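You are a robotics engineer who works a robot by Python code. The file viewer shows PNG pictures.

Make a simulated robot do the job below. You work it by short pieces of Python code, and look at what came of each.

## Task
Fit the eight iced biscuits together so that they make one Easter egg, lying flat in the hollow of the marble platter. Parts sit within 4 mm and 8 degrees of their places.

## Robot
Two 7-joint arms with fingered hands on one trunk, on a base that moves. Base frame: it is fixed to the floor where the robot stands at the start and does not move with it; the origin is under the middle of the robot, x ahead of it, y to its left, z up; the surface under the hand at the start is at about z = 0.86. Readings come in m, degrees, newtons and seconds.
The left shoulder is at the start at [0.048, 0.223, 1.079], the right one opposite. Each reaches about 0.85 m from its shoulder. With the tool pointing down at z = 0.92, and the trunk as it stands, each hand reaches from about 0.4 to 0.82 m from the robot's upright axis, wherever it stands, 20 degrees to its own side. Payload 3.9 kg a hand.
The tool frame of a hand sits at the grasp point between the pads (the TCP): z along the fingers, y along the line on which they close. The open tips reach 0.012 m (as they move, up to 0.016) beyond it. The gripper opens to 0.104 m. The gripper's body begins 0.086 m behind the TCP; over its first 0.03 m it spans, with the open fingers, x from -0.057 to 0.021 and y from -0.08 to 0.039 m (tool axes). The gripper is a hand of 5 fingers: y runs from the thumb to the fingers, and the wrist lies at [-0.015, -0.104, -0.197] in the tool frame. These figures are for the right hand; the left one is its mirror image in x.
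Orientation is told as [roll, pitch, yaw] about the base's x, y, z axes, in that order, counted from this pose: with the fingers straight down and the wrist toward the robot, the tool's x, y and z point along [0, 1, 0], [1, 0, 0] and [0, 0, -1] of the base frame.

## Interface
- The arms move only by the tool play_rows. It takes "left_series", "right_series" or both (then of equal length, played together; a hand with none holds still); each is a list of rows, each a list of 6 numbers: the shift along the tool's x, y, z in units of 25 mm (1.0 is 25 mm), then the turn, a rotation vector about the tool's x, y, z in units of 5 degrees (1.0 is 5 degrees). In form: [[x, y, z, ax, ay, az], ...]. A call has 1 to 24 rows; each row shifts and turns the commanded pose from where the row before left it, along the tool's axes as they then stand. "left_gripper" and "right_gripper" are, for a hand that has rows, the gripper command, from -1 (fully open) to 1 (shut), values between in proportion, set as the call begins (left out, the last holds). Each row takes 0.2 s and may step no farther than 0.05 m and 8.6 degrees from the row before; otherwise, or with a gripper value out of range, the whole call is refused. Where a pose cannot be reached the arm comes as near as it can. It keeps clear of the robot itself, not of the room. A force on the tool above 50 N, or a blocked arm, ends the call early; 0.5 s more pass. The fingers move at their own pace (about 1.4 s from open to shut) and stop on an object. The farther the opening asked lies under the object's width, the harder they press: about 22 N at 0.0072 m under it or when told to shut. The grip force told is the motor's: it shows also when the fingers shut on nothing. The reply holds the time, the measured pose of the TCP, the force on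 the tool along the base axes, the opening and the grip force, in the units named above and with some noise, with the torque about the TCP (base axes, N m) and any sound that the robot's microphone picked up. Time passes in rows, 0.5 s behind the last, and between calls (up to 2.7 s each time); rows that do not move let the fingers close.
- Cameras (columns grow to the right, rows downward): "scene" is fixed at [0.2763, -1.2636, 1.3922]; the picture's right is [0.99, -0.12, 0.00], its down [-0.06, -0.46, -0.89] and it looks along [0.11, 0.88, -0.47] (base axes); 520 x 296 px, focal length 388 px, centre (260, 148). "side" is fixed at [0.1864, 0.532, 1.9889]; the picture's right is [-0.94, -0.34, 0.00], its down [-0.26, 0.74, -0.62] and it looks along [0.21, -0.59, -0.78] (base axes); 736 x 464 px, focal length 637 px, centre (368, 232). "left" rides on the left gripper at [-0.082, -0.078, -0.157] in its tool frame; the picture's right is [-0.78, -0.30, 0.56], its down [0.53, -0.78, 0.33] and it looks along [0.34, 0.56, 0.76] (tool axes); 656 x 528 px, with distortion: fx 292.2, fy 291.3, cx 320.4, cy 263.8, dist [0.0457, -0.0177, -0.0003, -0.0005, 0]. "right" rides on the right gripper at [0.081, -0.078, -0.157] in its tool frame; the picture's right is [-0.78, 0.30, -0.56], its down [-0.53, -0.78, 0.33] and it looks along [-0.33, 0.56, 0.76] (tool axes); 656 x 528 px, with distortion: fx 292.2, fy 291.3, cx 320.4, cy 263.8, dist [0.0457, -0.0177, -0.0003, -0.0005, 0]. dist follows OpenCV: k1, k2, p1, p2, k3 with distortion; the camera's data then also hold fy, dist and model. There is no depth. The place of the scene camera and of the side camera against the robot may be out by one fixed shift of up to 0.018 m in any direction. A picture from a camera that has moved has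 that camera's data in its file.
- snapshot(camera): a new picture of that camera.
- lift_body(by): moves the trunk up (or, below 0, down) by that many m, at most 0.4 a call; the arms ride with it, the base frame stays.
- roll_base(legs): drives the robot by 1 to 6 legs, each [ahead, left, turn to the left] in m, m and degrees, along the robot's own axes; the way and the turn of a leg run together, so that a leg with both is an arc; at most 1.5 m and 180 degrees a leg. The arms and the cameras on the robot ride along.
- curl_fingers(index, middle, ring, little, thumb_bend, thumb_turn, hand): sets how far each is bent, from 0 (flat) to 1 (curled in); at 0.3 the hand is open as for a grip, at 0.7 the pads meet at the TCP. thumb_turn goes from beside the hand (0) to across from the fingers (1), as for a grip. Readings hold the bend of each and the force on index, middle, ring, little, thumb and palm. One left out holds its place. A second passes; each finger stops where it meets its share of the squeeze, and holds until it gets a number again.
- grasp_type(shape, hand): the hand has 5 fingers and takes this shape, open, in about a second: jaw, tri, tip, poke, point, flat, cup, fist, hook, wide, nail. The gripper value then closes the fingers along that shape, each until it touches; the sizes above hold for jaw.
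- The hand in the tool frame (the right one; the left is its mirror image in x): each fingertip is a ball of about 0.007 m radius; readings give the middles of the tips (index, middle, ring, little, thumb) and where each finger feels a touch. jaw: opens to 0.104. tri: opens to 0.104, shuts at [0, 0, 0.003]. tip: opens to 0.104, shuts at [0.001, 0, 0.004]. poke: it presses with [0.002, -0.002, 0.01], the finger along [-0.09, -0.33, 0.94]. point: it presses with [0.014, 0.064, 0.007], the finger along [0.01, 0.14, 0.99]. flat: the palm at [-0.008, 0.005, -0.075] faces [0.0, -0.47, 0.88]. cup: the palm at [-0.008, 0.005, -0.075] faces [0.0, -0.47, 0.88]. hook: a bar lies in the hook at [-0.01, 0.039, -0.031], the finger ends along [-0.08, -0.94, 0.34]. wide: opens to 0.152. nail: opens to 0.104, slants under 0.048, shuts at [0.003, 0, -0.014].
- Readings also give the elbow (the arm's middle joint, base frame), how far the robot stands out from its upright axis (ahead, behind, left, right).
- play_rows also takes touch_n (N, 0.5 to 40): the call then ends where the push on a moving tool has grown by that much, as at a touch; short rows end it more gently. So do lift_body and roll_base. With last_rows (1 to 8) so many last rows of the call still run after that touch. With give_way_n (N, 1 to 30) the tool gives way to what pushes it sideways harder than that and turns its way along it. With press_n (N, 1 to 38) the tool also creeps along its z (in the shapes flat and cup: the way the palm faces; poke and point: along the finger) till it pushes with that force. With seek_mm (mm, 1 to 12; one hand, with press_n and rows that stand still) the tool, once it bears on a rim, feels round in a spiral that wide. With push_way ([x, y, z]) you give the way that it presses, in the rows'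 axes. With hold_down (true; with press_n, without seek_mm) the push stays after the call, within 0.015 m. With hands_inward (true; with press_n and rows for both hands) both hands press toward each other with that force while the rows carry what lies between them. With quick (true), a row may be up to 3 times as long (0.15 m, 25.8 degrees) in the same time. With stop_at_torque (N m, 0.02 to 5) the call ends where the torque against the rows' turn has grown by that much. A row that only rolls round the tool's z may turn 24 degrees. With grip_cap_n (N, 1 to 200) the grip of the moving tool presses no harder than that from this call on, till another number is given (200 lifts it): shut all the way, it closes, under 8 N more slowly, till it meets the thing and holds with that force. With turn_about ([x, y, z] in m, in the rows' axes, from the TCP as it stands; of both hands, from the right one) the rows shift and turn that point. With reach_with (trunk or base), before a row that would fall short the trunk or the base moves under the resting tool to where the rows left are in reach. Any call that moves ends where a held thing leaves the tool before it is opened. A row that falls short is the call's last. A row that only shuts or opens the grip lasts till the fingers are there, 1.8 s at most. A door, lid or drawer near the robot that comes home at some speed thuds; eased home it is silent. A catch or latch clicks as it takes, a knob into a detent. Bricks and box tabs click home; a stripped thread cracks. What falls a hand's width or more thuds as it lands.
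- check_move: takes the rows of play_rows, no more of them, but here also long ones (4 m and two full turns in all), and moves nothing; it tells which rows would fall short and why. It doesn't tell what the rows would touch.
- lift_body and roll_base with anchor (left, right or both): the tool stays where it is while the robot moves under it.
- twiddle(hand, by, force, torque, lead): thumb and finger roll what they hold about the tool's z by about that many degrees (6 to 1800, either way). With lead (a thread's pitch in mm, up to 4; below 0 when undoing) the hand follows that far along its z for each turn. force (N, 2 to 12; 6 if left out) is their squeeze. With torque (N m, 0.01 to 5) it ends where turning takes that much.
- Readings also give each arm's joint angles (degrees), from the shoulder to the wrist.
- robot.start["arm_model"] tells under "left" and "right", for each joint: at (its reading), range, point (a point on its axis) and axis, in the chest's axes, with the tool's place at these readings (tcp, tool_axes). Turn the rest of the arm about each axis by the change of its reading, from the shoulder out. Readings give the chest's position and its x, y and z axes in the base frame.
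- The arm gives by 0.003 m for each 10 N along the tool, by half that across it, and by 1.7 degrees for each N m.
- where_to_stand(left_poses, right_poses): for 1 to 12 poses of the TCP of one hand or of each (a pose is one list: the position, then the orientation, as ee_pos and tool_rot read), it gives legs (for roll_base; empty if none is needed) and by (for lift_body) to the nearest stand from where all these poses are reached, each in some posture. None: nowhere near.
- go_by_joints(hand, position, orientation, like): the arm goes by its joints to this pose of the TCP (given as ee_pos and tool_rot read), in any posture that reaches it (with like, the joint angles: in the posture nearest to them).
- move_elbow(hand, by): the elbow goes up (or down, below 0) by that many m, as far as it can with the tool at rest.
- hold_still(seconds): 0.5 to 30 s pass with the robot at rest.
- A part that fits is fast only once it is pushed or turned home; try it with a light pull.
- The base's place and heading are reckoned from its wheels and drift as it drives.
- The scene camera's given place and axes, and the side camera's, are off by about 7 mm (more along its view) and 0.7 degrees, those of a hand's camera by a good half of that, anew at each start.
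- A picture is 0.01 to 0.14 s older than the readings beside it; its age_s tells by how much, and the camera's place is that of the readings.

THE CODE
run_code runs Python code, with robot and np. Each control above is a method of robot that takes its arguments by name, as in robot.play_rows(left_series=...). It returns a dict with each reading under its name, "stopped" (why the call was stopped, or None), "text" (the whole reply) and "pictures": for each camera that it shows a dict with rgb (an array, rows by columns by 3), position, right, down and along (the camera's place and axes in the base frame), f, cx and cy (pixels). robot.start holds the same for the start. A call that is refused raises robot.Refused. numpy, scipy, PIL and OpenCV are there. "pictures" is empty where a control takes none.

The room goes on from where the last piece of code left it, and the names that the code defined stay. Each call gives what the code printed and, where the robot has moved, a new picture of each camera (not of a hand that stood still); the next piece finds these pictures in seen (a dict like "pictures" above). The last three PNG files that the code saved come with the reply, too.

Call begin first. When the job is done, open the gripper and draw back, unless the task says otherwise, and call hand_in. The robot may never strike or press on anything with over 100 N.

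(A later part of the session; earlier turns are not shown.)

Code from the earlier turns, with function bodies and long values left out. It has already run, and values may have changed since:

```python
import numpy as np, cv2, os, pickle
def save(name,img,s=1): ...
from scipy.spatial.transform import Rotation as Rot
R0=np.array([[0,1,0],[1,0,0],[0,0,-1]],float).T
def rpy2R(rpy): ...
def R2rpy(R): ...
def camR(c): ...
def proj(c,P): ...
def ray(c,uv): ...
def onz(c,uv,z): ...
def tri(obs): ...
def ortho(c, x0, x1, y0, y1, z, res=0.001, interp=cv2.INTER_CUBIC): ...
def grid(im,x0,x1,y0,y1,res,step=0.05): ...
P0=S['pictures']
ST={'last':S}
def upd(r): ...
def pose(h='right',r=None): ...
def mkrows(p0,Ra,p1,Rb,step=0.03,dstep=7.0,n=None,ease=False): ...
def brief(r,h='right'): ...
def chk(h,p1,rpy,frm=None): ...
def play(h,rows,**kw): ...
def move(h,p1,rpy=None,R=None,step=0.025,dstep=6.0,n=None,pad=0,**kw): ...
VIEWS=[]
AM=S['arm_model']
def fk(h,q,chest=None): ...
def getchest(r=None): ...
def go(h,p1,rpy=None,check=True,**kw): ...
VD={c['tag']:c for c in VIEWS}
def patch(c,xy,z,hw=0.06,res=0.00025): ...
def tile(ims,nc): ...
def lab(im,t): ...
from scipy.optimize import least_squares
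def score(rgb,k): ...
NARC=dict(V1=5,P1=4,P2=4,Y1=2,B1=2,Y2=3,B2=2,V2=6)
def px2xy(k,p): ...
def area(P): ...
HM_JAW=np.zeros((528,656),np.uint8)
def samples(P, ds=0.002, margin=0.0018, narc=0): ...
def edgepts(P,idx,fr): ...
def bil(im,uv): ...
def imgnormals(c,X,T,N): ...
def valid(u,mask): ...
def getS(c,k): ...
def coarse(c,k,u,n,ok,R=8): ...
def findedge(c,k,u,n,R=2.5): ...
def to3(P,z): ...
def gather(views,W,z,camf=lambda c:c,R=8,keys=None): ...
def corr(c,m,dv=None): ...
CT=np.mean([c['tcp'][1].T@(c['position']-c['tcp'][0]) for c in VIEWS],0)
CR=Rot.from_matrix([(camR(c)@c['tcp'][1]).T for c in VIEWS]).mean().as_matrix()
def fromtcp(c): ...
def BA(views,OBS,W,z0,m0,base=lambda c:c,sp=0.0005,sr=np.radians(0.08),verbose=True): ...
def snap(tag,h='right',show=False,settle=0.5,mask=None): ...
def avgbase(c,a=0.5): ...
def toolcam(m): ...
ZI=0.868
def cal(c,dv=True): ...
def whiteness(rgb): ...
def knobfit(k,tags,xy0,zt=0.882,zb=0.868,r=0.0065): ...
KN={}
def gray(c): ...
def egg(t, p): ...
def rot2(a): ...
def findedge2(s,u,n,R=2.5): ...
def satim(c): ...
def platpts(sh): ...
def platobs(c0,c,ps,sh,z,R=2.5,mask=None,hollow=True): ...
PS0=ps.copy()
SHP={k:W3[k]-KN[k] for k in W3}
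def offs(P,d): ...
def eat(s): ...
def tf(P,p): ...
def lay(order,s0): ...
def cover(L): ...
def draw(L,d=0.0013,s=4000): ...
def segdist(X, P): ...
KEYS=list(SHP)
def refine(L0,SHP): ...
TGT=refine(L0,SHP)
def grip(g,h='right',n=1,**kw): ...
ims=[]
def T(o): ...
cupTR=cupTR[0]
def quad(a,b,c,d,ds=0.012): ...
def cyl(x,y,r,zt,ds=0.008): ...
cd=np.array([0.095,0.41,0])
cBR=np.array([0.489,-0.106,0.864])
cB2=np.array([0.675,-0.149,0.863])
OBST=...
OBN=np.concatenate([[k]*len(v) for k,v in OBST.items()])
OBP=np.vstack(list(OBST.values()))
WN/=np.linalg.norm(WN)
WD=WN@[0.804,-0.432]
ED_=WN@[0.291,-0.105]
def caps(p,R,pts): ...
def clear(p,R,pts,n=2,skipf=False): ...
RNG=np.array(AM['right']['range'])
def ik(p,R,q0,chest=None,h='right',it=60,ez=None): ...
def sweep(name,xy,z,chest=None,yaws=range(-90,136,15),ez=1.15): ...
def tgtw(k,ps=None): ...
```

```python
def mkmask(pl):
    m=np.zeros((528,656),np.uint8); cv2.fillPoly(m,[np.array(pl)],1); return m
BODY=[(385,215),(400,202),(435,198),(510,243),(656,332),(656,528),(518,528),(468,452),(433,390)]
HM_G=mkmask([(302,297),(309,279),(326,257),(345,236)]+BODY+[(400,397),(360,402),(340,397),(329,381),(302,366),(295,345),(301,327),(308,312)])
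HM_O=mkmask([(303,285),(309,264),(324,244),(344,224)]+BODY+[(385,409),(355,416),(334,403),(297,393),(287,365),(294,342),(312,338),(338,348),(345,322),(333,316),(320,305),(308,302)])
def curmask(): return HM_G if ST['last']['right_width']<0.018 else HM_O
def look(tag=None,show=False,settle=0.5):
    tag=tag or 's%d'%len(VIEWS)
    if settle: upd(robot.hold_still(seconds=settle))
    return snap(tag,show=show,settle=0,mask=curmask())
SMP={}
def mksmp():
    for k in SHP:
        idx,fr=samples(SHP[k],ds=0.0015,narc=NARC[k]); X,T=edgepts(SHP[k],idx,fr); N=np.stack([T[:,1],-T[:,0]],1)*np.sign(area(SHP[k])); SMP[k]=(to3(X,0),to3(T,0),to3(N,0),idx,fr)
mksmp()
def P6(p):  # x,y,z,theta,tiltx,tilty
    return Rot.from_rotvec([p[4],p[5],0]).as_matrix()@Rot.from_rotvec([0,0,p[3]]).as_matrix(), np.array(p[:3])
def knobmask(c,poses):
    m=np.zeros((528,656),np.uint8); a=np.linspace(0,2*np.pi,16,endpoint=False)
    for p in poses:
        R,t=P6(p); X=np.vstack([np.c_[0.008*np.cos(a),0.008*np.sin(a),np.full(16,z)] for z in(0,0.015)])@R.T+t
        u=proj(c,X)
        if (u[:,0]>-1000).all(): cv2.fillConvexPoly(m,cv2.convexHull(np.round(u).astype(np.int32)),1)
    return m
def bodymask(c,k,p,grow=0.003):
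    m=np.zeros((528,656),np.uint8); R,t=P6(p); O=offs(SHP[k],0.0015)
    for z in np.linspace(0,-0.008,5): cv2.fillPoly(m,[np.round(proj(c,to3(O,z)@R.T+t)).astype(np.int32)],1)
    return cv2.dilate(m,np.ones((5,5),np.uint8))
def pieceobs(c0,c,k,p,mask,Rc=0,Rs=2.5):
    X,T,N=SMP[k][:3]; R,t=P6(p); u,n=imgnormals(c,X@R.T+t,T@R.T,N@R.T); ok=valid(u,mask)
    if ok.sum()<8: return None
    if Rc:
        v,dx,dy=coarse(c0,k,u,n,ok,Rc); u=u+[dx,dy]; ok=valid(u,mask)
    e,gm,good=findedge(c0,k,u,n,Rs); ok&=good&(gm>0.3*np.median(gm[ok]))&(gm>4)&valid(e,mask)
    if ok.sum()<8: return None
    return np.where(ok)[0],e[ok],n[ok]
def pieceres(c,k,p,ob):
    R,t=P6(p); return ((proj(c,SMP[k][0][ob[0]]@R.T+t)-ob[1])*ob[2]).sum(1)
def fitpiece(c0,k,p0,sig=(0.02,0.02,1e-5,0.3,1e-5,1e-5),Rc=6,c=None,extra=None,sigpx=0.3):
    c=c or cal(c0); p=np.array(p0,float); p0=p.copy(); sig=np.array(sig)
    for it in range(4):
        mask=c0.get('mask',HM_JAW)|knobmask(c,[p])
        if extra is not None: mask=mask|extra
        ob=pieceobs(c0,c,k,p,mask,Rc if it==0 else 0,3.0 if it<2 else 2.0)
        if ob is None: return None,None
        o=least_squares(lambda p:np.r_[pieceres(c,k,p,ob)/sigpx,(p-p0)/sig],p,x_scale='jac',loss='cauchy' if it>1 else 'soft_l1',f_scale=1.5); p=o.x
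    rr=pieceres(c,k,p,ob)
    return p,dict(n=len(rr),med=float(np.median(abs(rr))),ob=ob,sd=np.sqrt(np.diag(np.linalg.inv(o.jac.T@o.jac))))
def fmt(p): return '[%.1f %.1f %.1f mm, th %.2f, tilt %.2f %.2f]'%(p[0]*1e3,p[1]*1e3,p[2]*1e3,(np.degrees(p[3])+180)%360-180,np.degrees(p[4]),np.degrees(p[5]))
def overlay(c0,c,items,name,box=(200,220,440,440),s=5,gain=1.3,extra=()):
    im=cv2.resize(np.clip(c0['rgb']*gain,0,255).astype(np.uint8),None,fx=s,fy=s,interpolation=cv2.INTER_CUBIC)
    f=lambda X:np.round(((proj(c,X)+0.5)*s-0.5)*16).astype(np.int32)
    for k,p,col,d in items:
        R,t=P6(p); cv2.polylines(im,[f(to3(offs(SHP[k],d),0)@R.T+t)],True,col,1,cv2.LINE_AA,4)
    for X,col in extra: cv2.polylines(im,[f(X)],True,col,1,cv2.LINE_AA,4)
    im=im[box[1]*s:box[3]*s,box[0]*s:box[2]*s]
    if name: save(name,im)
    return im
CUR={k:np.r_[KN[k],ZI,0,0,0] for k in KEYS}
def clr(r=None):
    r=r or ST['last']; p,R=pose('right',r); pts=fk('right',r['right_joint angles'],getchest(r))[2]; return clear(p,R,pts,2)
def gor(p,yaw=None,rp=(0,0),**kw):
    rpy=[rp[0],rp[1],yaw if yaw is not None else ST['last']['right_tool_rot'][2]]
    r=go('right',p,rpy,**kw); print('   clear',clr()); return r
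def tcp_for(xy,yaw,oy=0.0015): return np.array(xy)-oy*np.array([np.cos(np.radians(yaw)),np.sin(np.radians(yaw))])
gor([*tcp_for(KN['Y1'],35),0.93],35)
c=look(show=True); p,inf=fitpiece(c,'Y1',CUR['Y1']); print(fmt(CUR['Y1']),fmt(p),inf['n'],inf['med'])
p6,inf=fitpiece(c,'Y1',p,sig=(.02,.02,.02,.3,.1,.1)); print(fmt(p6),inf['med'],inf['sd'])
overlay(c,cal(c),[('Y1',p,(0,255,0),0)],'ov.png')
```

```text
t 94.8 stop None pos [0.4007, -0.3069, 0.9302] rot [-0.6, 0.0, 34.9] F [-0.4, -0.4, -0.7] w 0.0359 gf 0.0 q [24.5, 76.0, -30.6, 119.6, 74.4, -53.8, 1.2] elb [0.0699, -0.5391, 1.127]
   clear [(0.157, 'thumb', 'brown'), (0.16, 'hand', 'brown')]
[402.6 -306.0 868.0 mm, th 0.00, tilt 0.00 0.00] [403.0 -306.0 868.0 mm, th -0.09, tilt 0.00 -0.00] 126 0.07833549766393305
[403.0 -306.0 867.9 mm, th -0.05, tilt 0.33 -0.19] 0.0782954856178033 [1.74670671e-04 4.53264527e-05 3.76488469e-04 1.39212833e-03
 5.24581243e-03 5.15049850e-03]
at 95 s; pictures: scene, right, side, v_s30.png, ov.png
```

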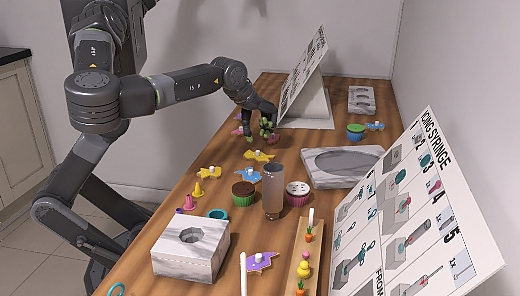

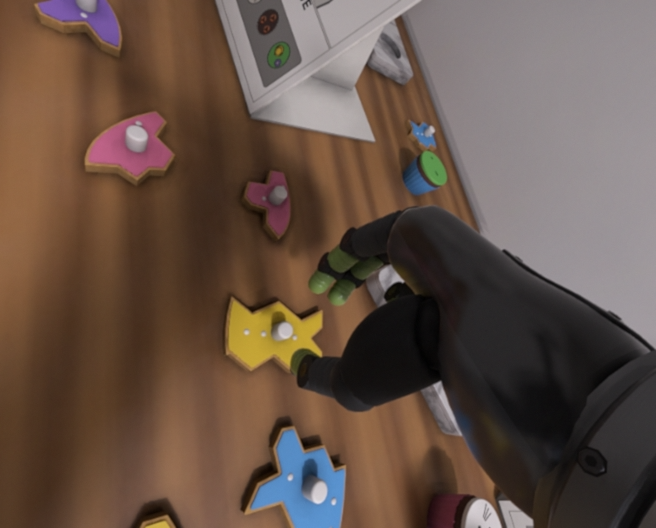

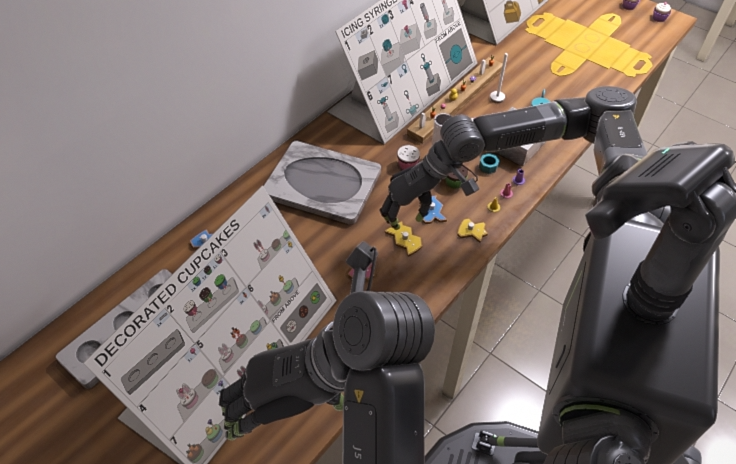

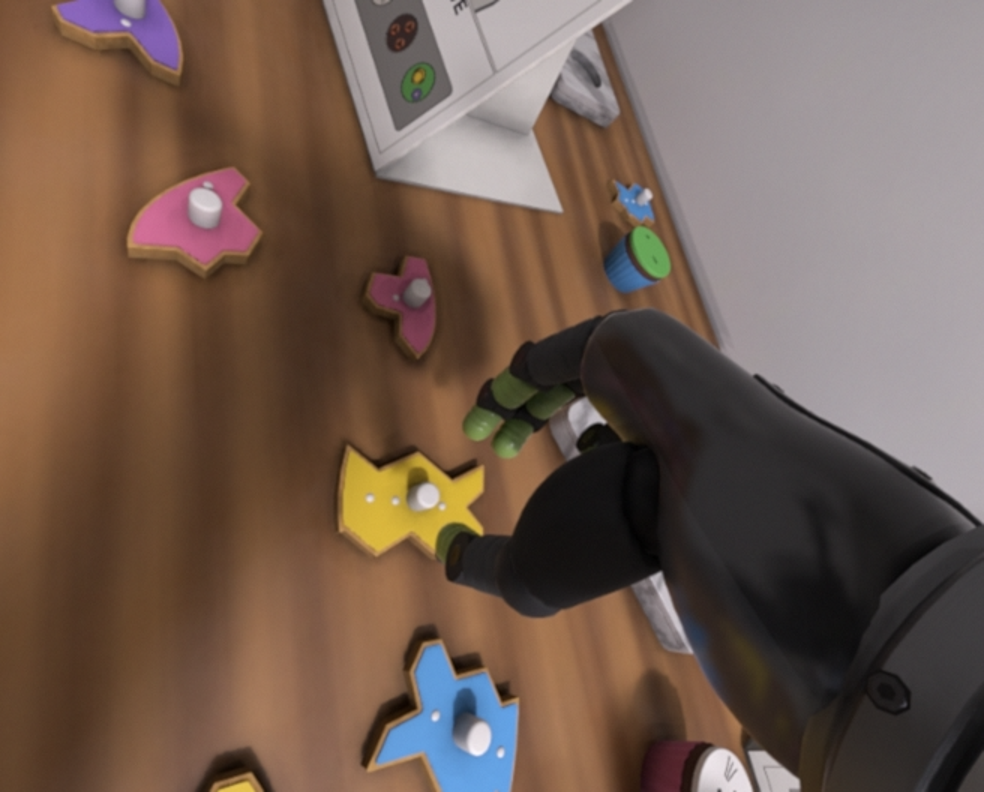

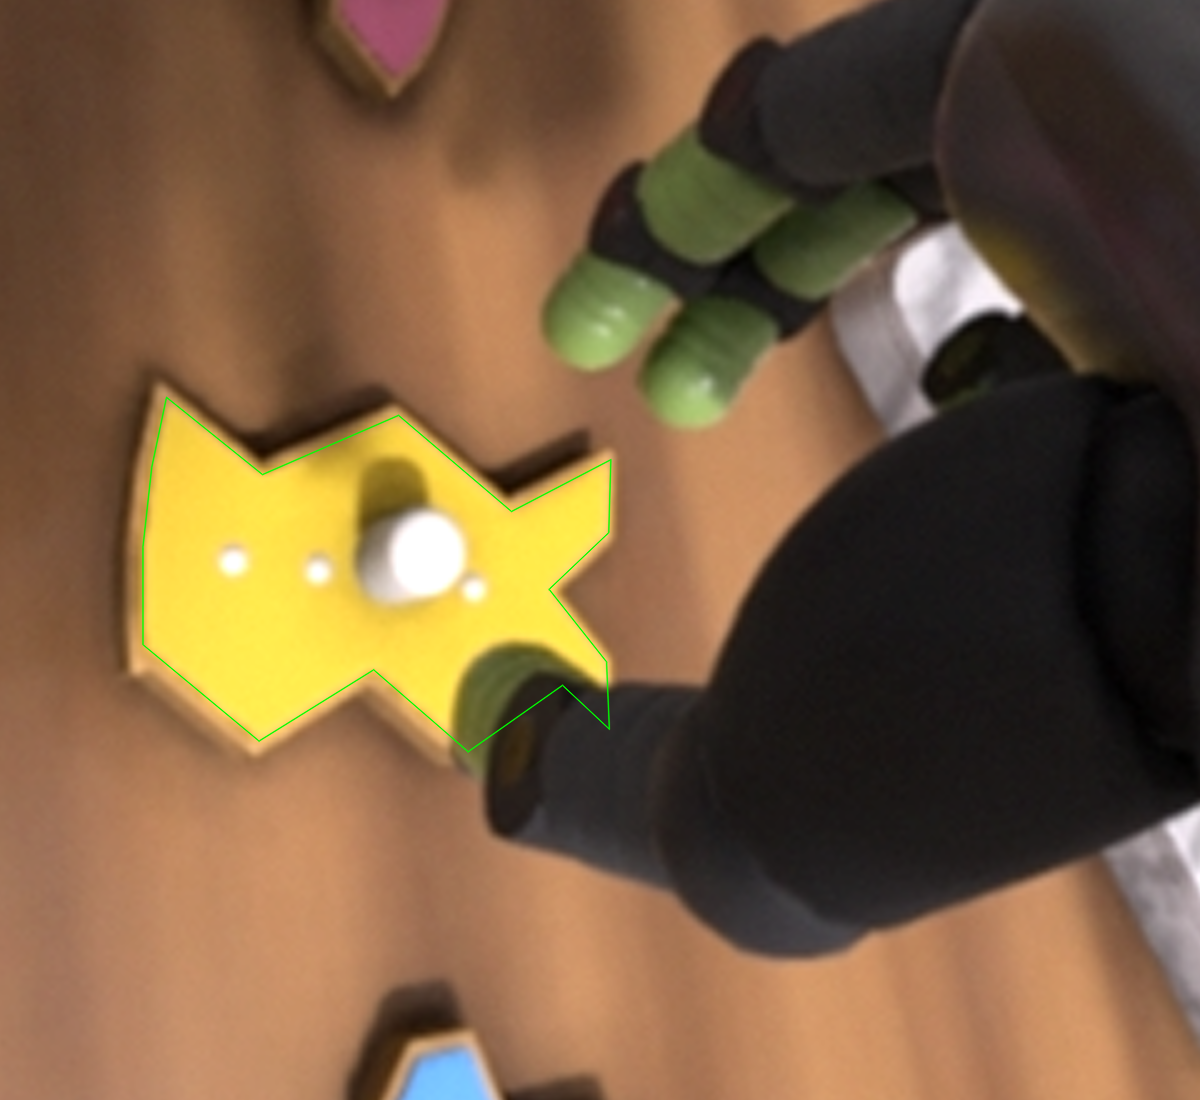

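```python
def tcpof(c):
    a=avgbase(c); R=camR(a).T@CR.T; return a['position']-R@CT,R
def rel(h,dp,drv=(0,0,0),n=None,step=0.01,dstep=4,pad=0,**kw):
    # dp, drv (deg) in base axes
    p0,Ra=pose(h); Rb=Rot.from_rotvec(np.radians(drv)).as_matrix()@Ra
    return play(h,mkrows(p0,Ra,p0+np.array(dp,float),Rb,step,dstep,n)+[[0]*6]*pad,**kw)
def vis(k,p0,c=None):
    # where the hand is, as judged from the piece lying at p0
    c=c or look(); p,inf=fitpiece(c,k,p0,sig=(.02,.02,.02,.3,1e-5,1e-5),Rc=3); t,R=tcpof(c)
    return t+(p0[:3]-p[:3]),c,p
gor([*tcp_for(KN['Y1'],35),0.90],35,step=0.01)
prev=None
for d in [(0,0,0),(0.0005,0,0),(0.0005,0,0),(0.0005,0,0),(-0.0005,0,0),(-0.0005,0,0),(-0.0005,0,0),(0,0.0005,0),(0,0.0005,0),(0,-0.0005,0),(0,-0.0005,0),(0,0,-0.002),(0,0,-0.002)]:
    rel('right',d); v,c,p=vis('Y1',CUR['Y1']); rd=pose()[0]; ta=tcpof(c)[0]
    if prev is not None: print(np.array(d)*1e3,'vis',((v-prev[0])*1e3).round(2),'read',((rd-prev[1])*1e3).round(2),'avg',((ta-prev[2])*1e3).round(2),ST['last']['right_tool_rot'],'th %.2f'%np.degrees(p[3]))
    prev=(v,rd,ta)
print(prev)
```

```text
t 96.2 stop None pos [0.402, -0.307, 0.902] rot [-0.1, 0.3, 34.8] F [-0.3, 0.0, -0.2] w 0.0359 gf 0.2 q [22.0, 74.3, -32.3, 117.6, 71.8, -51.0, 0.3] elb [0.0651, -0.5359, 1.1174]
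   clear [(0.144, 'hand', 'brown'), (0.15, 'thumb', 'brown')]
[0.5 0.  0. ] vis [-0.03 -0.1   0.02] read [ 0.  -0.1  0. ] avg [-0.   -0.12 -0.  ] [-0.2, 0.3, 34.9] th 0.02
[0.5 0.  0. ] vis [ 0.98 -0.5   0.41] read [ 0.2 -0.8 -0.8] avg [ 1.22 -0.96 -0.29] [-0.2, 0.3, 34.9] th 0.10
[0.5 0.  0. ] vis [-0.01  0.06 -0.03] read [0. 0. 0.] avg [-0.    0.01 -0.  ] [-0.2, 0.3, 34.9] th 0.06
[-0.5  0.   0. ] vis [-0.   -0.04  0.02] read [0. 0. 0.] avg [-0.   -0.01  0.  ] [-0.2, 0.3, 34.9] th 0.10
[-0.5  0.   0. ] vis [ 0.04 -0.01 -0.09] read [0. 0. 0.] avg [0. 0. 0.] [-0.2, 0.3, 34.9] th 0.08
[-0.5  0.   0. ] vis [-0.89 -0.21 -0.8 ] read [-1.5 -0.7 -1.5] avg [-1.59 -0.85 -0.87] [-0.2, 0.3, 34.9] th 0.12
[0.  0.5 0. ] vis [0.17 0.6  0.45] read [1.4 2.1 0.8] avg [0.79 2.36 0.93] [-0.1, 0.5, 34.9] th 0.06
[0.  0.5 0. ] vis [0.31 0.73 0.08] read [-0.3  1.4  0.1] avg [ 0.27 -0.5  -0.4 ] [-0.1, 0.5, 34.9] th 0.04
[ 0.  -0.5  0. ] vis [-0.04 -0.    0.06] read [ 0.   0.  -0.1] avg [-0.   -0.   -0.05] [-0.1, 0.5, 34.9] th 0.06
[ 0.  -0.5  0. ] vis [-0.04 -0.04  0.09] read [0. 0. 0.] avg [-0.   -0.01  0.  ] [-0.1, 0.5, 34.9] th 0.08
[ 0.  0. -2.] vis [-0.8  -0.52 -2.03] read [-0.4 -2.2 -1.5] avg [-1.19 -0.15 -1.44] [-0.1, 0.5, 34.9] th 0.02
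[ 0.  0. -2.] vis [ 0.27  0.16 -1.85] read [-0.9  1.5 -2.6] avg [-0.2   0.23 -2.39] [-0.1, 0.5, 34.9] th 0.01
(array([ 0.40101796, -0.30658862,  0.89671657]), array([ 0.4004, -0.3056,  0.8966]), array([ 0.40033095, -0.30634582,  0.89692051]))
at 108 s; pictures: scene, right, side
```

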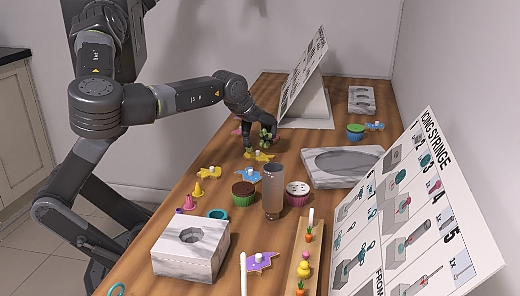

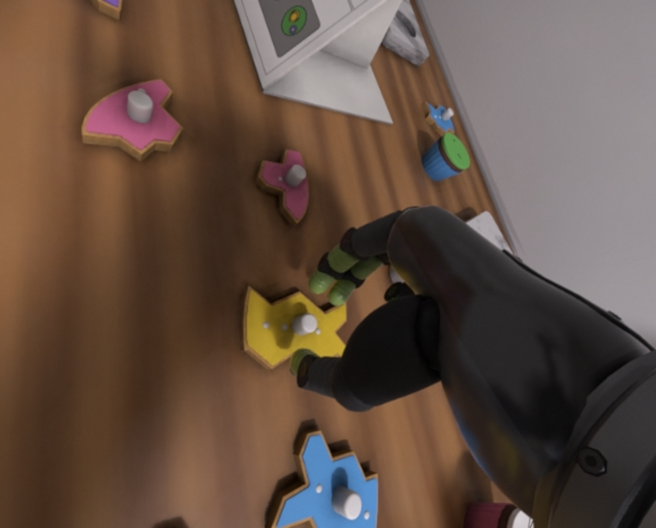

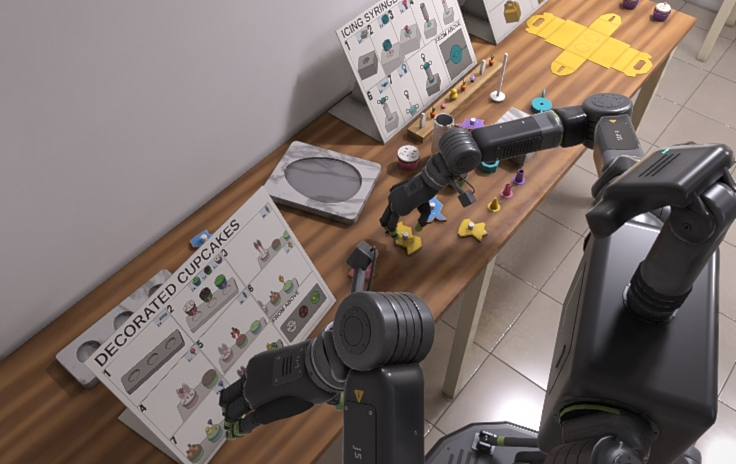

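```python
def path(h,pts,pad=0,**kw):
    # pts: list of (dp, drv, n) increments in base axes, played in one call
    p0,Ra=pose(h); rows=[]
    for dp,drv,n in pts:
        Rb=Rot.from_rotvec(np.radians(drv)).as_matrix()@Ra; p1=p0+np.array(dp,float)
        rows+=mkrows(p0,Ra,p1,Rb,n=n); p0,Ra=p1,Rb
    return play(h,rows+[[0]*6]*pad,**kw)
Z3=(0,0,0)
for d in [(0,0,0),(0,0,0),(0.0003,0,0),(0.0003,0,0),(-0.0003,0,0),(-0.0003,0,0),(0,0.0003,0),(0,0.0003,0),(0,-0.0003,0),(0,-0.0003,0)]:
    path('right',[(np.array(d)+[0,0,0.004],Z3,2),((0,0,-0.004),Z3,3)]); v,c,p=vis('Y1',CUR['Y1'])
    print(np.array(d)*1e3,'vis',((v-prev[0])*1e3).round(2),(v*1e3).round(2),ST['last']['right_tool_rot'],'th %.2f'%np.degrees(p[3]))
    prev=(v,)
```

```text
[0. 0. 0.] vis [-0.73  0.31  0.1 ] [ 400.29 -306.28  896.82] [-0.1, 0.5, 34.9] th 0.01
[0. 0. 0.] vis [ 0.55 -0.85  0.  ] [ 400.84 -307.14  896.82] [-0.1, 0.4, 34.9] th 0.01
[0.3 0.  0. ] vis [0.65 0.24 0.07] [ 401.49 -306.89  896.9 ] [-0.1, 0.4, 34.9] th 0.04
[0.3 0.  0. ] vis [ 0.46  0.21 -0.06] [ 401.96 -306.69  896.84] [-0.1, 0.4, 34.9] th -0.00
[-0.3  0.   0. ] vis [-0.42 -0.34  0.6 ] [ 401.54 -307.03  897.44] [-0.1, 0.4, 35.0] th 0.06
[-0.3  0.   0. ] vis [-0.72 -0.44 -0.01] [ 400.82 -307.47  897.43] [-0.1, 0.4, 35.0] th 0.13
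[0.  0.3 0. ] vis [0.43 1.02 0.03] [ 401.25 -306.45  897.46] [-0.1, 0.4, 35.0] th 0.11
[0.  0.3 0. ] vis [-0.26 -0.21 -0.54] [ 400.99 -306.66  896.92] [-0.1, 0.4, 35.0] th 0.05
[ 0.  -0.3  0. ] vis [-0.15 -0.22  0.2 ] [ 400.84 -306.88  897.12] [-0.1, 0.4, 35.0] th 0.08
[ 0.  -0.3  0. ] vis [ 0.07 -0.18  0.5 ] [ 400.91 -307.06  897.62] [-0.1, 0.4, 35.0] th 0.09
at 126 s; pictures: scene, side
```

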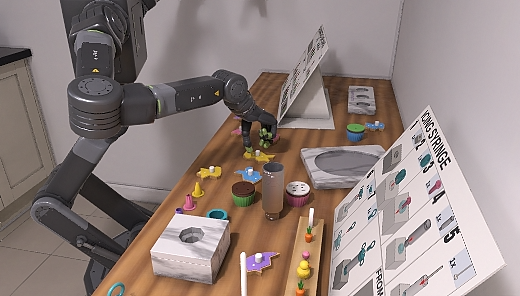

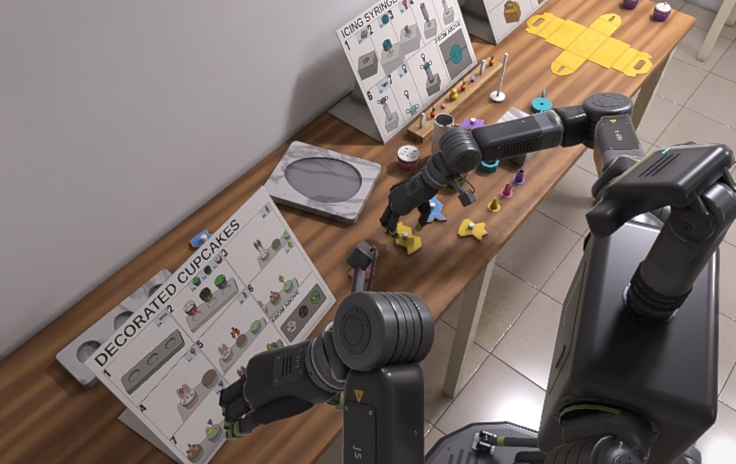

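```python
rel('right',(0.0004,0.0002,-0.013),n=4); v,c,p=vis('Y1',CUR['Y1']); print(v*1e3,ST['last']['right_ee_pos'],ST['last']['right_mean force'])
for i in range(6):
    r=rel('right',(0,0,-0.0012),n=1); v,c,p=vis('Y1',CUR['Y1']); r=ST['last']
    print((v*1e3).round(1),r['right_ee_pos'],r['right_mean force'],r['right_finger forces'],r['right_fingertips'][:2],r['right_fingertips'][4])
    if max(r['right_finger forces'])>0.5 or r['right_mean force'][2]>1.2: break
print(r['text'])
overlay(c,cal(c),[('Y1',p,(0,255,0),0)],'ov.png')
```

```text
[ 400.10798485 -306.86257344  885.41622383] [0.3996, -0.3066, 0.8851] [0.04, 0.26, -0.18]
[ 400.5 -306.3  884.3] [0.4001, -0.3065, 0.8833] [-0.22, 0.01, -0.02] [0.0, 0.0, 0.0, 0.0, 0.1, 0.0] [[0.0083, 0.024, 0.0036], [-0.0091, 0.0255, 0.0042]] [0.0005, -0.0254, 0.0032]
[ 400.5 -306.9  882.8] [0.3994, -0.3066, 0.8838] [-0.07, 0.07, -0.33] [0.0, 0.0, 0.0, 0.0, 0.0, 0.1] [[0.0083, 0.024, 0.0036], [-0.0091, 0.0255, 0.0042]] [0.0005, -0.0254, 0.0032]
[ 400.8 -306.9  881.6] [0.4007, -0.3068, 0.8817] [0.03, -0.1, -0.01] [0.0, 0.1, 0.1, 0.1, 0.0, 0.0] [[0.0083, 0.024, 0.0036], [-0.0091, 0.0255, 0.0042]] [0.0005, -0.0254, 0.0032]
[ 401.  -306.5  880.2] [0.4015, -0.3064, 0.8807] [0.07, 0.51, -0.25] [0.1, 0.1, 0.1, 0.0, 0.0, 0.0] [[0.0083, 0.024, 0.0036], [-0.0091, 0.0255, 0.0042]] [0.0005, -0.0254, 0.0032]
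[ 401.8 -307.6  879.3] [0.401, -0.3074, 0.8794] [0.0, -0.41, 0.87] [0.8, 0.0, 0.0, 0.0, 0.0, 0.0] [[0.0086, 0.0241, 0.0033], [-0.0091, 0.0255, 0.0042]] [0.0005, -0.0254, 0.0032]
time_s: 133.4
left_ee_pos: [0.3803, 0.2818, 1.2779]
left_tool_rot: [0.0, -0.3, 20.0]
left_ft_force: [-0.7, 0.8, 0.6]
left_mean force: [0.29, 0.36, -0.03]
left_ft_torque: [-0.01, 0.01, 0.02]
left_width: 0.1039
left_gripper_force: 0.0
left_shape: jaw
left_bend: [0.3, 0.3, 0.3, 0.3, 0.3, 0.97]
left_finger forces: [0.0, 0.1, 0.1, 0.0, 0.0, 0.1]
left_fingertips: [[-0.0055, 0.0582, 0.0026], [0.011, 0.0594, 0.0034], [0.0283, 0.0602, -0.0003], [0.0428, 0.0571, -0.0188], [-0.0001, -0.0587, 0.0023]]
left_joint angles: [121.1, 57.7, -69.8, 114.0, 86.2, -115.1, 69.9]
left_elbow: [0.1799, 0.4902, 1.3063]
right_ee_pos: [0.401, -0.3074, 0.8794]
right_tool_rot: [-0.1, 0.3, 34.9]
right_ft_force: [-0.5, 0.8, 0.6]
right_mean force: [0.0, -0.41, 0.87]
right_ft_torque: [0.01, -0.01, 0.03]
right_width: 0.0362
right_gripper_force: 0.0
right_shape: tri
right_bend: [0.56, 0.56, 0.95, 0.96, 0.56, 1.0]
right_finger forces: [0.8, 0.0, 0.0, 0.0, 0.0, 0.0]
right_fingertips: [[0.0086, 0.0241, 0.0033], [-0.0091, 0.0255, 0.0042], [-0.0252, -0.007, -0.0557], [-0.0357, -0.0081, -0.0615], [0.0005, -0.0254, 0.0032]]
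right_touch: [[0.008, 0.0252, 0.0112], -, -, -, -]
right_joint angles: [20.2, 72.8, -33.4, 116.1, 69.5, -48.9, -0.3]
right_elbow: [0.0666, -0.5339, 1.1092]
trunk travel left (down, up): [-0.32, 0.071]
robot x, y, heading: [0.0032, 0.0012, 0.1]
stands out: [0.462, 0.356, 0.563, 0.609]
chest position: [-0.0239, -0.0011, 1.2045]
chest axes: [[0.9998, 0.0, -0.0202], [0.0, 1.0, 0.0003], [0.0202, -0.0003, 0.9998]]
at 134 s; pictures: scene, right, side, ov.png
```

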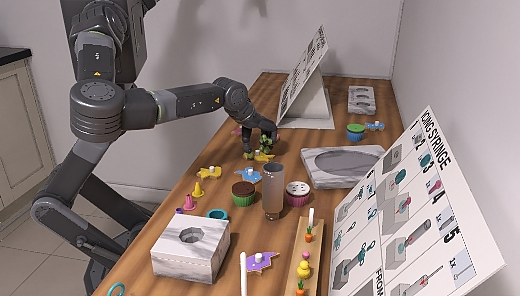

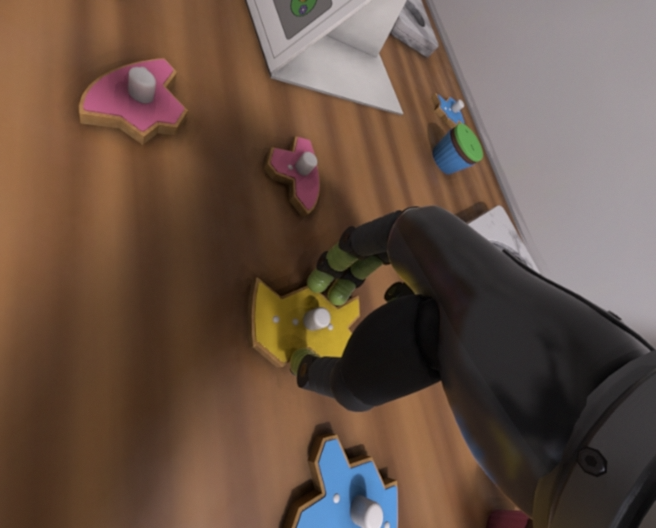

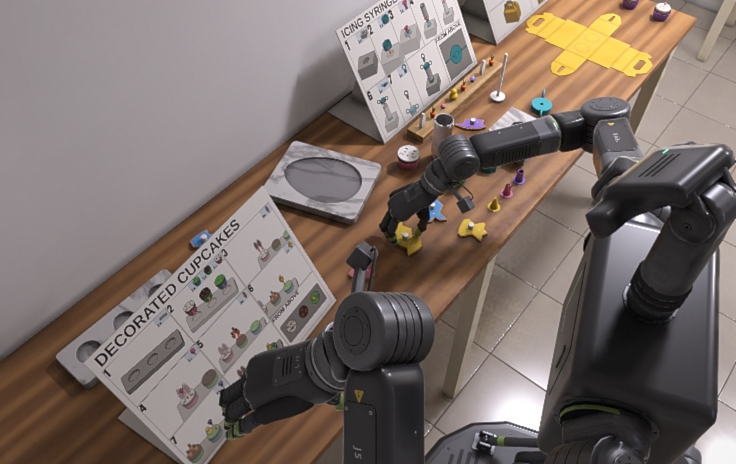

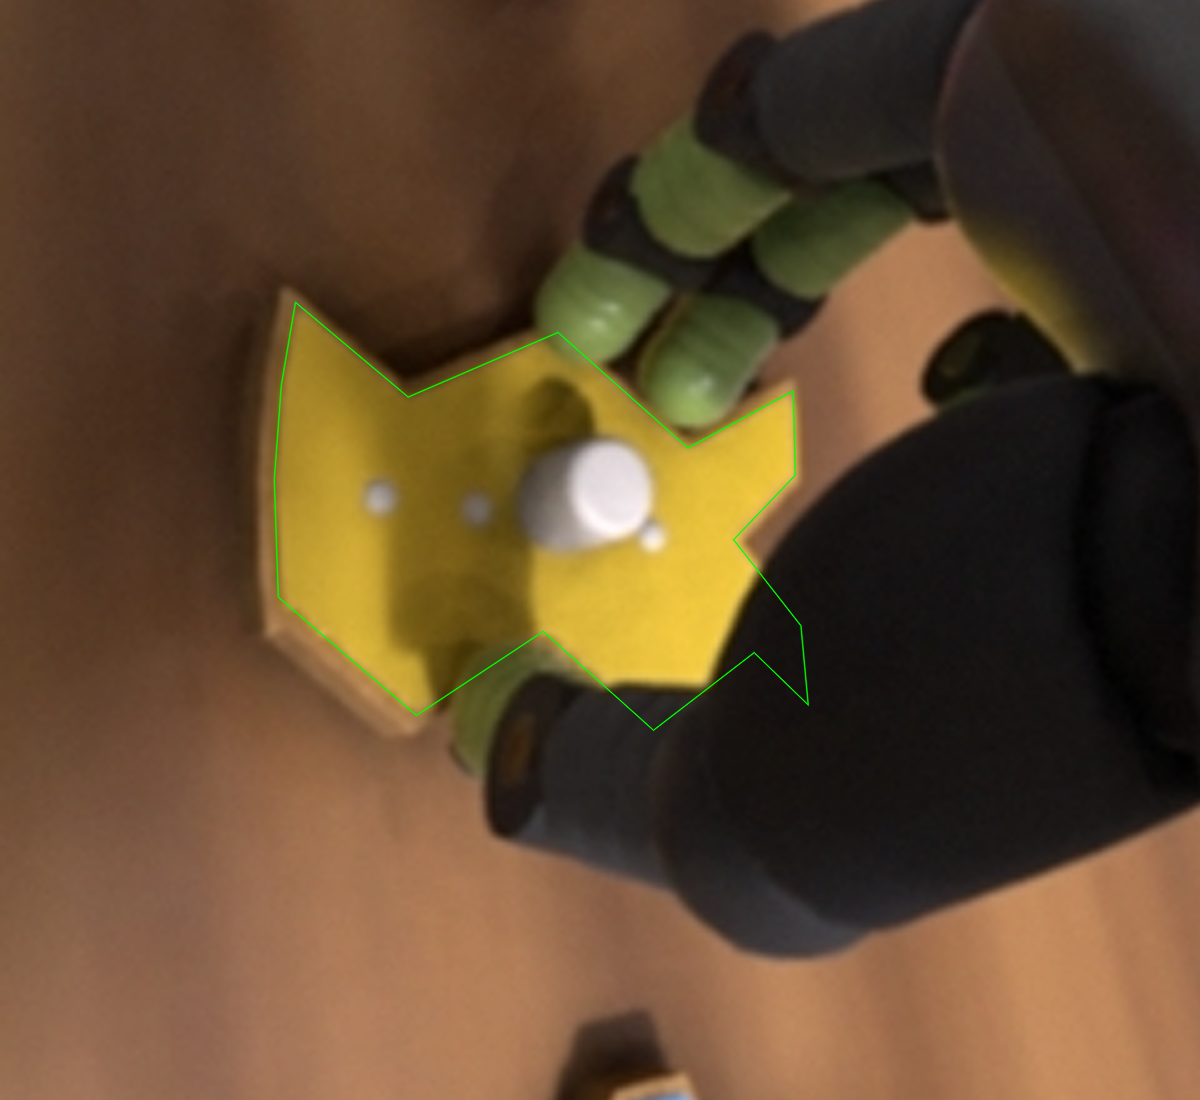

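```python
path('right',[((0,0,0.005),Z3,2),((0,0,-0.0028),Z3,2)]); v,c,p=vis('Y1',CUR['Y1']); print(v*1e3)
def fstat():
    r=ST['last']; print('  w',r['right_width'],'gf',r['right_gripper_force'],'ff',r['right_finger forces'],'F',r.get('right_mean force',r['right_ft_force']),'tips',[r['right_fingertips'][i] for i in(0,1,4)],'touch',r.get('right_touch'),r.get('sound',''))
r=grip(0.6); fstat()
r=grip(1.0,grip_cap_n=7); print(r['stopped']); fstat()
c=look(); fstat()
def intool(c0,k,p):
    t,R=tcpof(c0); Rp,tp=P6(p); return R.T@(tp-t),R.T@Rp
def showtool(c0,k,p):
    a,Rr=intool(c0,k,p); Rw=R0@Rr; print('  in tool',(a*1e3).round(2),'rpy',Rot.from_matrix(Rw).as_euler('xyz',degrees=True).round(2))
FREE=(.02,.02,.02,.3,.1,.1)
p,inf=fitpiece(c,'Y1',CUR['Y1'],sig=FREE,Rc=3); print(fmt(p),inf['n'],inf['med']); showtool(c,'Y1',p)
overlay(c,cal(c),[('Y1',p,(0,255,0),0)],'ov.png')
```

```text
[ 401.80940252 -308.2362962   881.01824754]
  w 0.0192 gf 0.1 ff [0.1, 0.0, 0.0, 0.0, 0.1, 0.0] F [-0.2, -0.08, -0.12] tips [[0.0094, 0.0169, 0.0031], [-0.0084, 0.0168, 0.0038], [0.0, -0.0162, 0.0035]] touch None 
None
  w 0.0037 gf 5.8 ff [4.1, 2.1, 0.1, 0.1, 5.8, 0.1] F [0.13, 0.21, 0.33] tips [[0.0093, 0.0091, 0.0054], [-0.0085, 0.0083, 0.0045], [-0.0002, -0.0114, 0.0032]] touch [[0.0047, 0.0065, 0.0062], [-0.0044, 0.0049, 0.0037], None, None, [0.0, -0.0049, 0.0033]] 
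  w 0.003 gf 4.5 ff [4.3, 2.7, 0.0, 0.0, 6.1, 0.0] F [0.11, 0.0, 0.49] tips [[0.0103, 0.0086, 0.0048], [-0.008, 0.0079, 0.0027], [-0.0002, -0.0114, 0.0032]] touch [[0.0065, 0.0067, 0.0059], [-0.0037, 0.0051, 0.0041], None, None, [0.0017, -0.0056, 0.0027]] 
[400.9 -306.1 868.6 mm, th 0.70, tilt -0.10 0.03] 67 0.08155001602524316
  in tool [ 1.19  0.77 13.04] rpy [  0.19  -0.17 -34.1 ]
at 138 s; pictures: scene, right, side, ov.png
```

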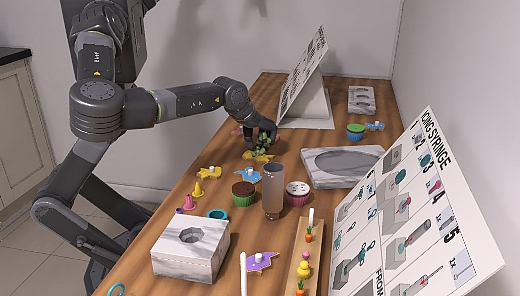

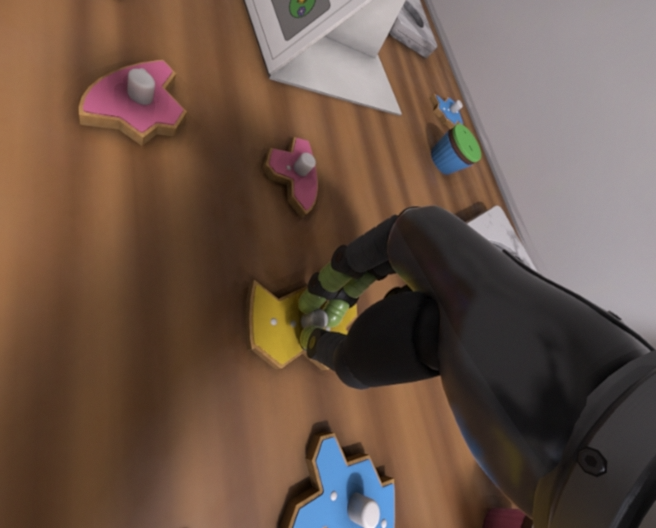

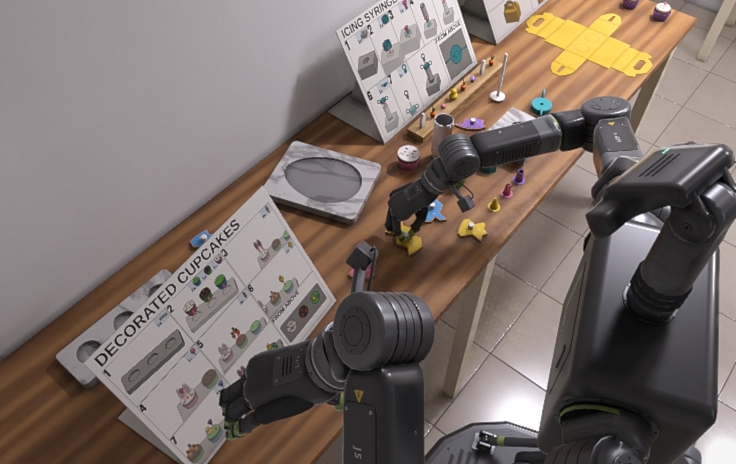

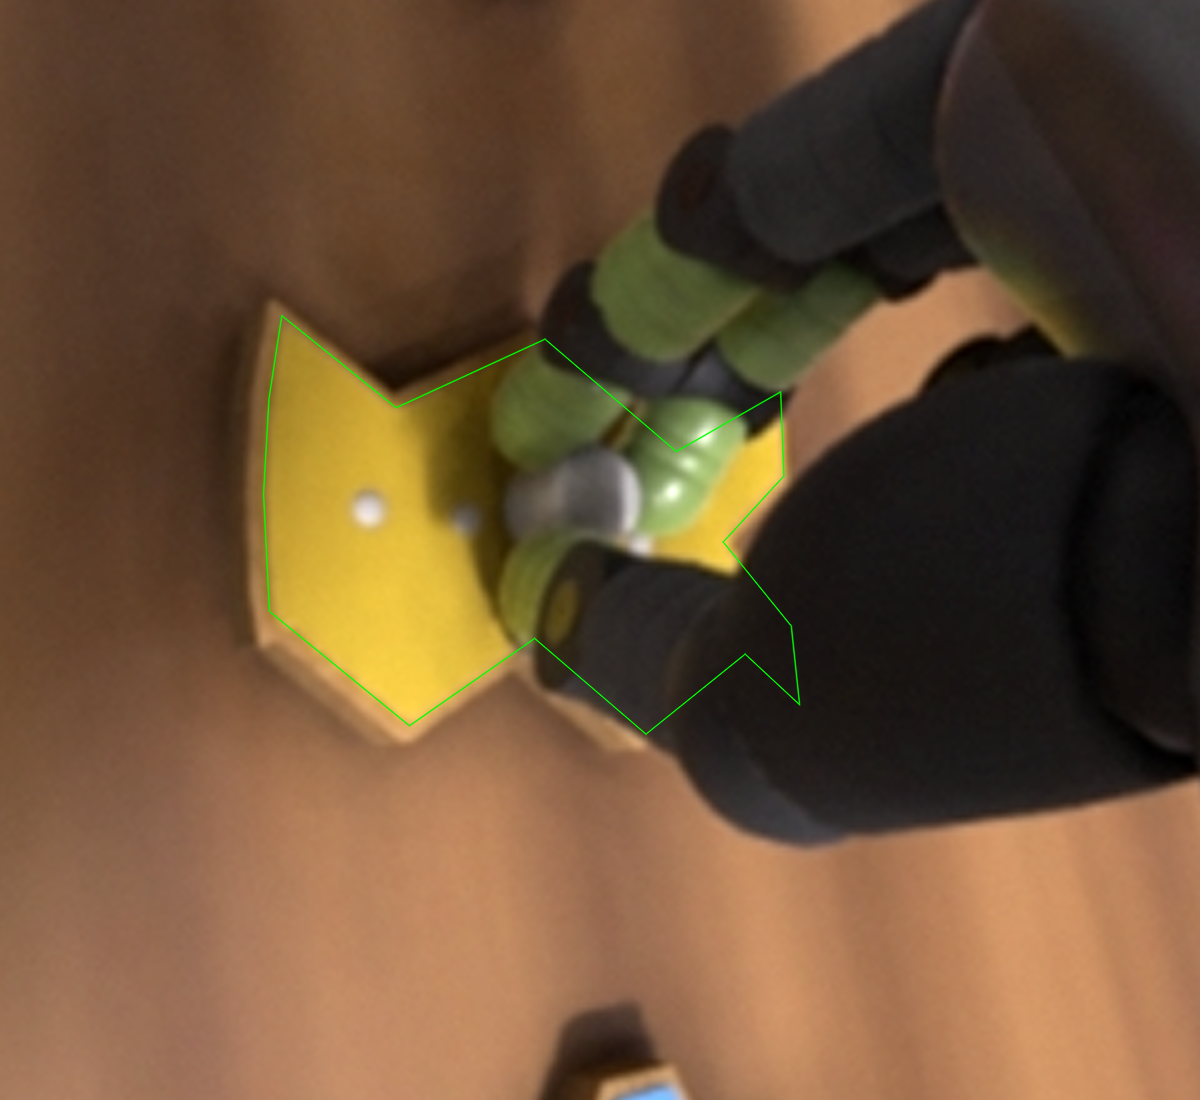

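```python
HM_G=mkmask([(296,303),(298,291),(305,287),(306,276),(316,267),(329,257),(333,244),(345,236)]+BODY[:-1]+[(436,381),(400,390),(358,394),(339,386),(332,373),(305,358),(298,341),(299,315)])
def held(k,c0,pt,sig=FREE,Rc=3,c=None):
    # pt: (a,Rr) pose in tool frame
    t,R=tcpof(c0); Rp=R@pt[1]; tp=t+R@pt[0]
    z=Rp[:,2]; ax=np.cross([0,0,1],z); tilt=ax/max(np.linalg.norm(ax),1e-12)*np.arccos(np.clip(z[2],-1,1))
    Rz=Rot.from_rotvec(tilt).as_matrix().T@Rp
    return fitpiece(c0,k,np.r_[tp,np.arctan2(Rz[1,0],Rz[0,0]),tilt[:2]],sig=sig,Rc=Rc,c=c)
PT=intool(c,'Y1',p)
rel('right',(0,0,0.02),n=5)
for i in range(4):
    c=look(settle=0.5 if i<2 else 3); fstat(); p,inf=held('Y1',c,PT); print(fmt(p),inf['n'],round(inf['med'],3),(inf['sd']*[1e3,1e3,1e3,57,57,57]).round(2)); showtool(c,'Y1',p)
PT=intool(c,'Y1',p)
overlay(c,cal(c),[('Y1',p,(0,255,0),0)],'ov.png')
```

```text
w 0.0037 gf 5.1 ff [4.1, 2.9, 0.0, 0.0, 5.3, 0.0] F [-0.18, -0.14, -0.32] tips [[0.0091, 0.0094, 0.0039], [-0.0082, 0.0092, 0.0043], [-0.0002, -0.0114, 0.0032]] touch [[0.0049, 0.0059, 0.0044], [-0.0038, 0.0042, 0.0039], None, None, [-0.0001, -0.0056, 0.0025]] 
[401.5 -305.8 887.8 mm, th 0.49, tilt -0.26 0.06] 65 0.064 [0.28 0.08 0.34 0.29 0.48 1.16]
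  in tool [ 0.92  0.84 13.04] rpy [ -0.    -0.15 -34.42]
  w 0.0037 gf 5.1 ff [3.9, 3.0, 0.0, 0.0, 5.2, 0.0] F [0.14, 0.26, -0.24] tips [[0.0091, 0.0094, 0.0039], [-0.0082, 0.0092, 0.0043], [-0.0002, -0.0114, 0.0032]] touch [[0.0048, 0.0061, 0.0036], [-0.0041, 0.0055, 0.0038], None, None, [-0.0002, -0.0053, 0.0034]] 
[401.3 -305.7 887.7 mm, th 0.60, tilt 0.06 0.64] 65 0.091 [0.29 0.08 0.35 0.3  0.49 1.18]
  in tool [ 1.09  0.76 12.98] rpy [  0.32   0.43 -34.31]
  w 0.0047 gf 6.4 ff [3.9, 2.1, 0.0, 0.1, 5.5, 0.1] F [0.01, -0.07, -0.24] tips [[0.0106, 0.0084, 0.0047], [-0.0088, 0.0083, 0.0035], [0.001, -0.0105, 0.003]] touch [[0.0059, 0.0061, 0.0043], [-0.0044, 0.0052, 0.0029], None, None, [0.0014, -0.0051, 0.0029]] 
[401.4 -304.8 888.2 mm, th 3.89, tilt -0.55 2.12] 65 0.082 [0.29 0.08 0.34 0.29 0.43 1.12]
  in tool [ 1.65  1.37 12.5 ] rpy [ -0.17   1.92 -31.02]
  w 0.0043 gf 6.6 ff [5.2, 2.6, 0.0, 0.1, 6.8, 0.0] F [-0.1, -0.04, -0.1] tips [[0.0106, 0.0084, 0.0047], [-0.0088, 0.0083, 0.0035], [0.001, -0.0105, 0.003]] touch [[0.0064, 0.006, 0.0035], [-0.0047, 0.0047, 0.003], None, None, [0.0009, -0.0049, 0.003]] 
[401.5 -305.3 888.0 mm, th 2.51, tilt -1.81 1.60] 65 0.084 [0.31 0.08 0.37 0.3  0.47 1.18]
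  in tool [ 1.23  1.1  12.69] rpy [ -1.49   1.46 -32.42]
at 147 s; pictures: scene, right, side, ov.png
```

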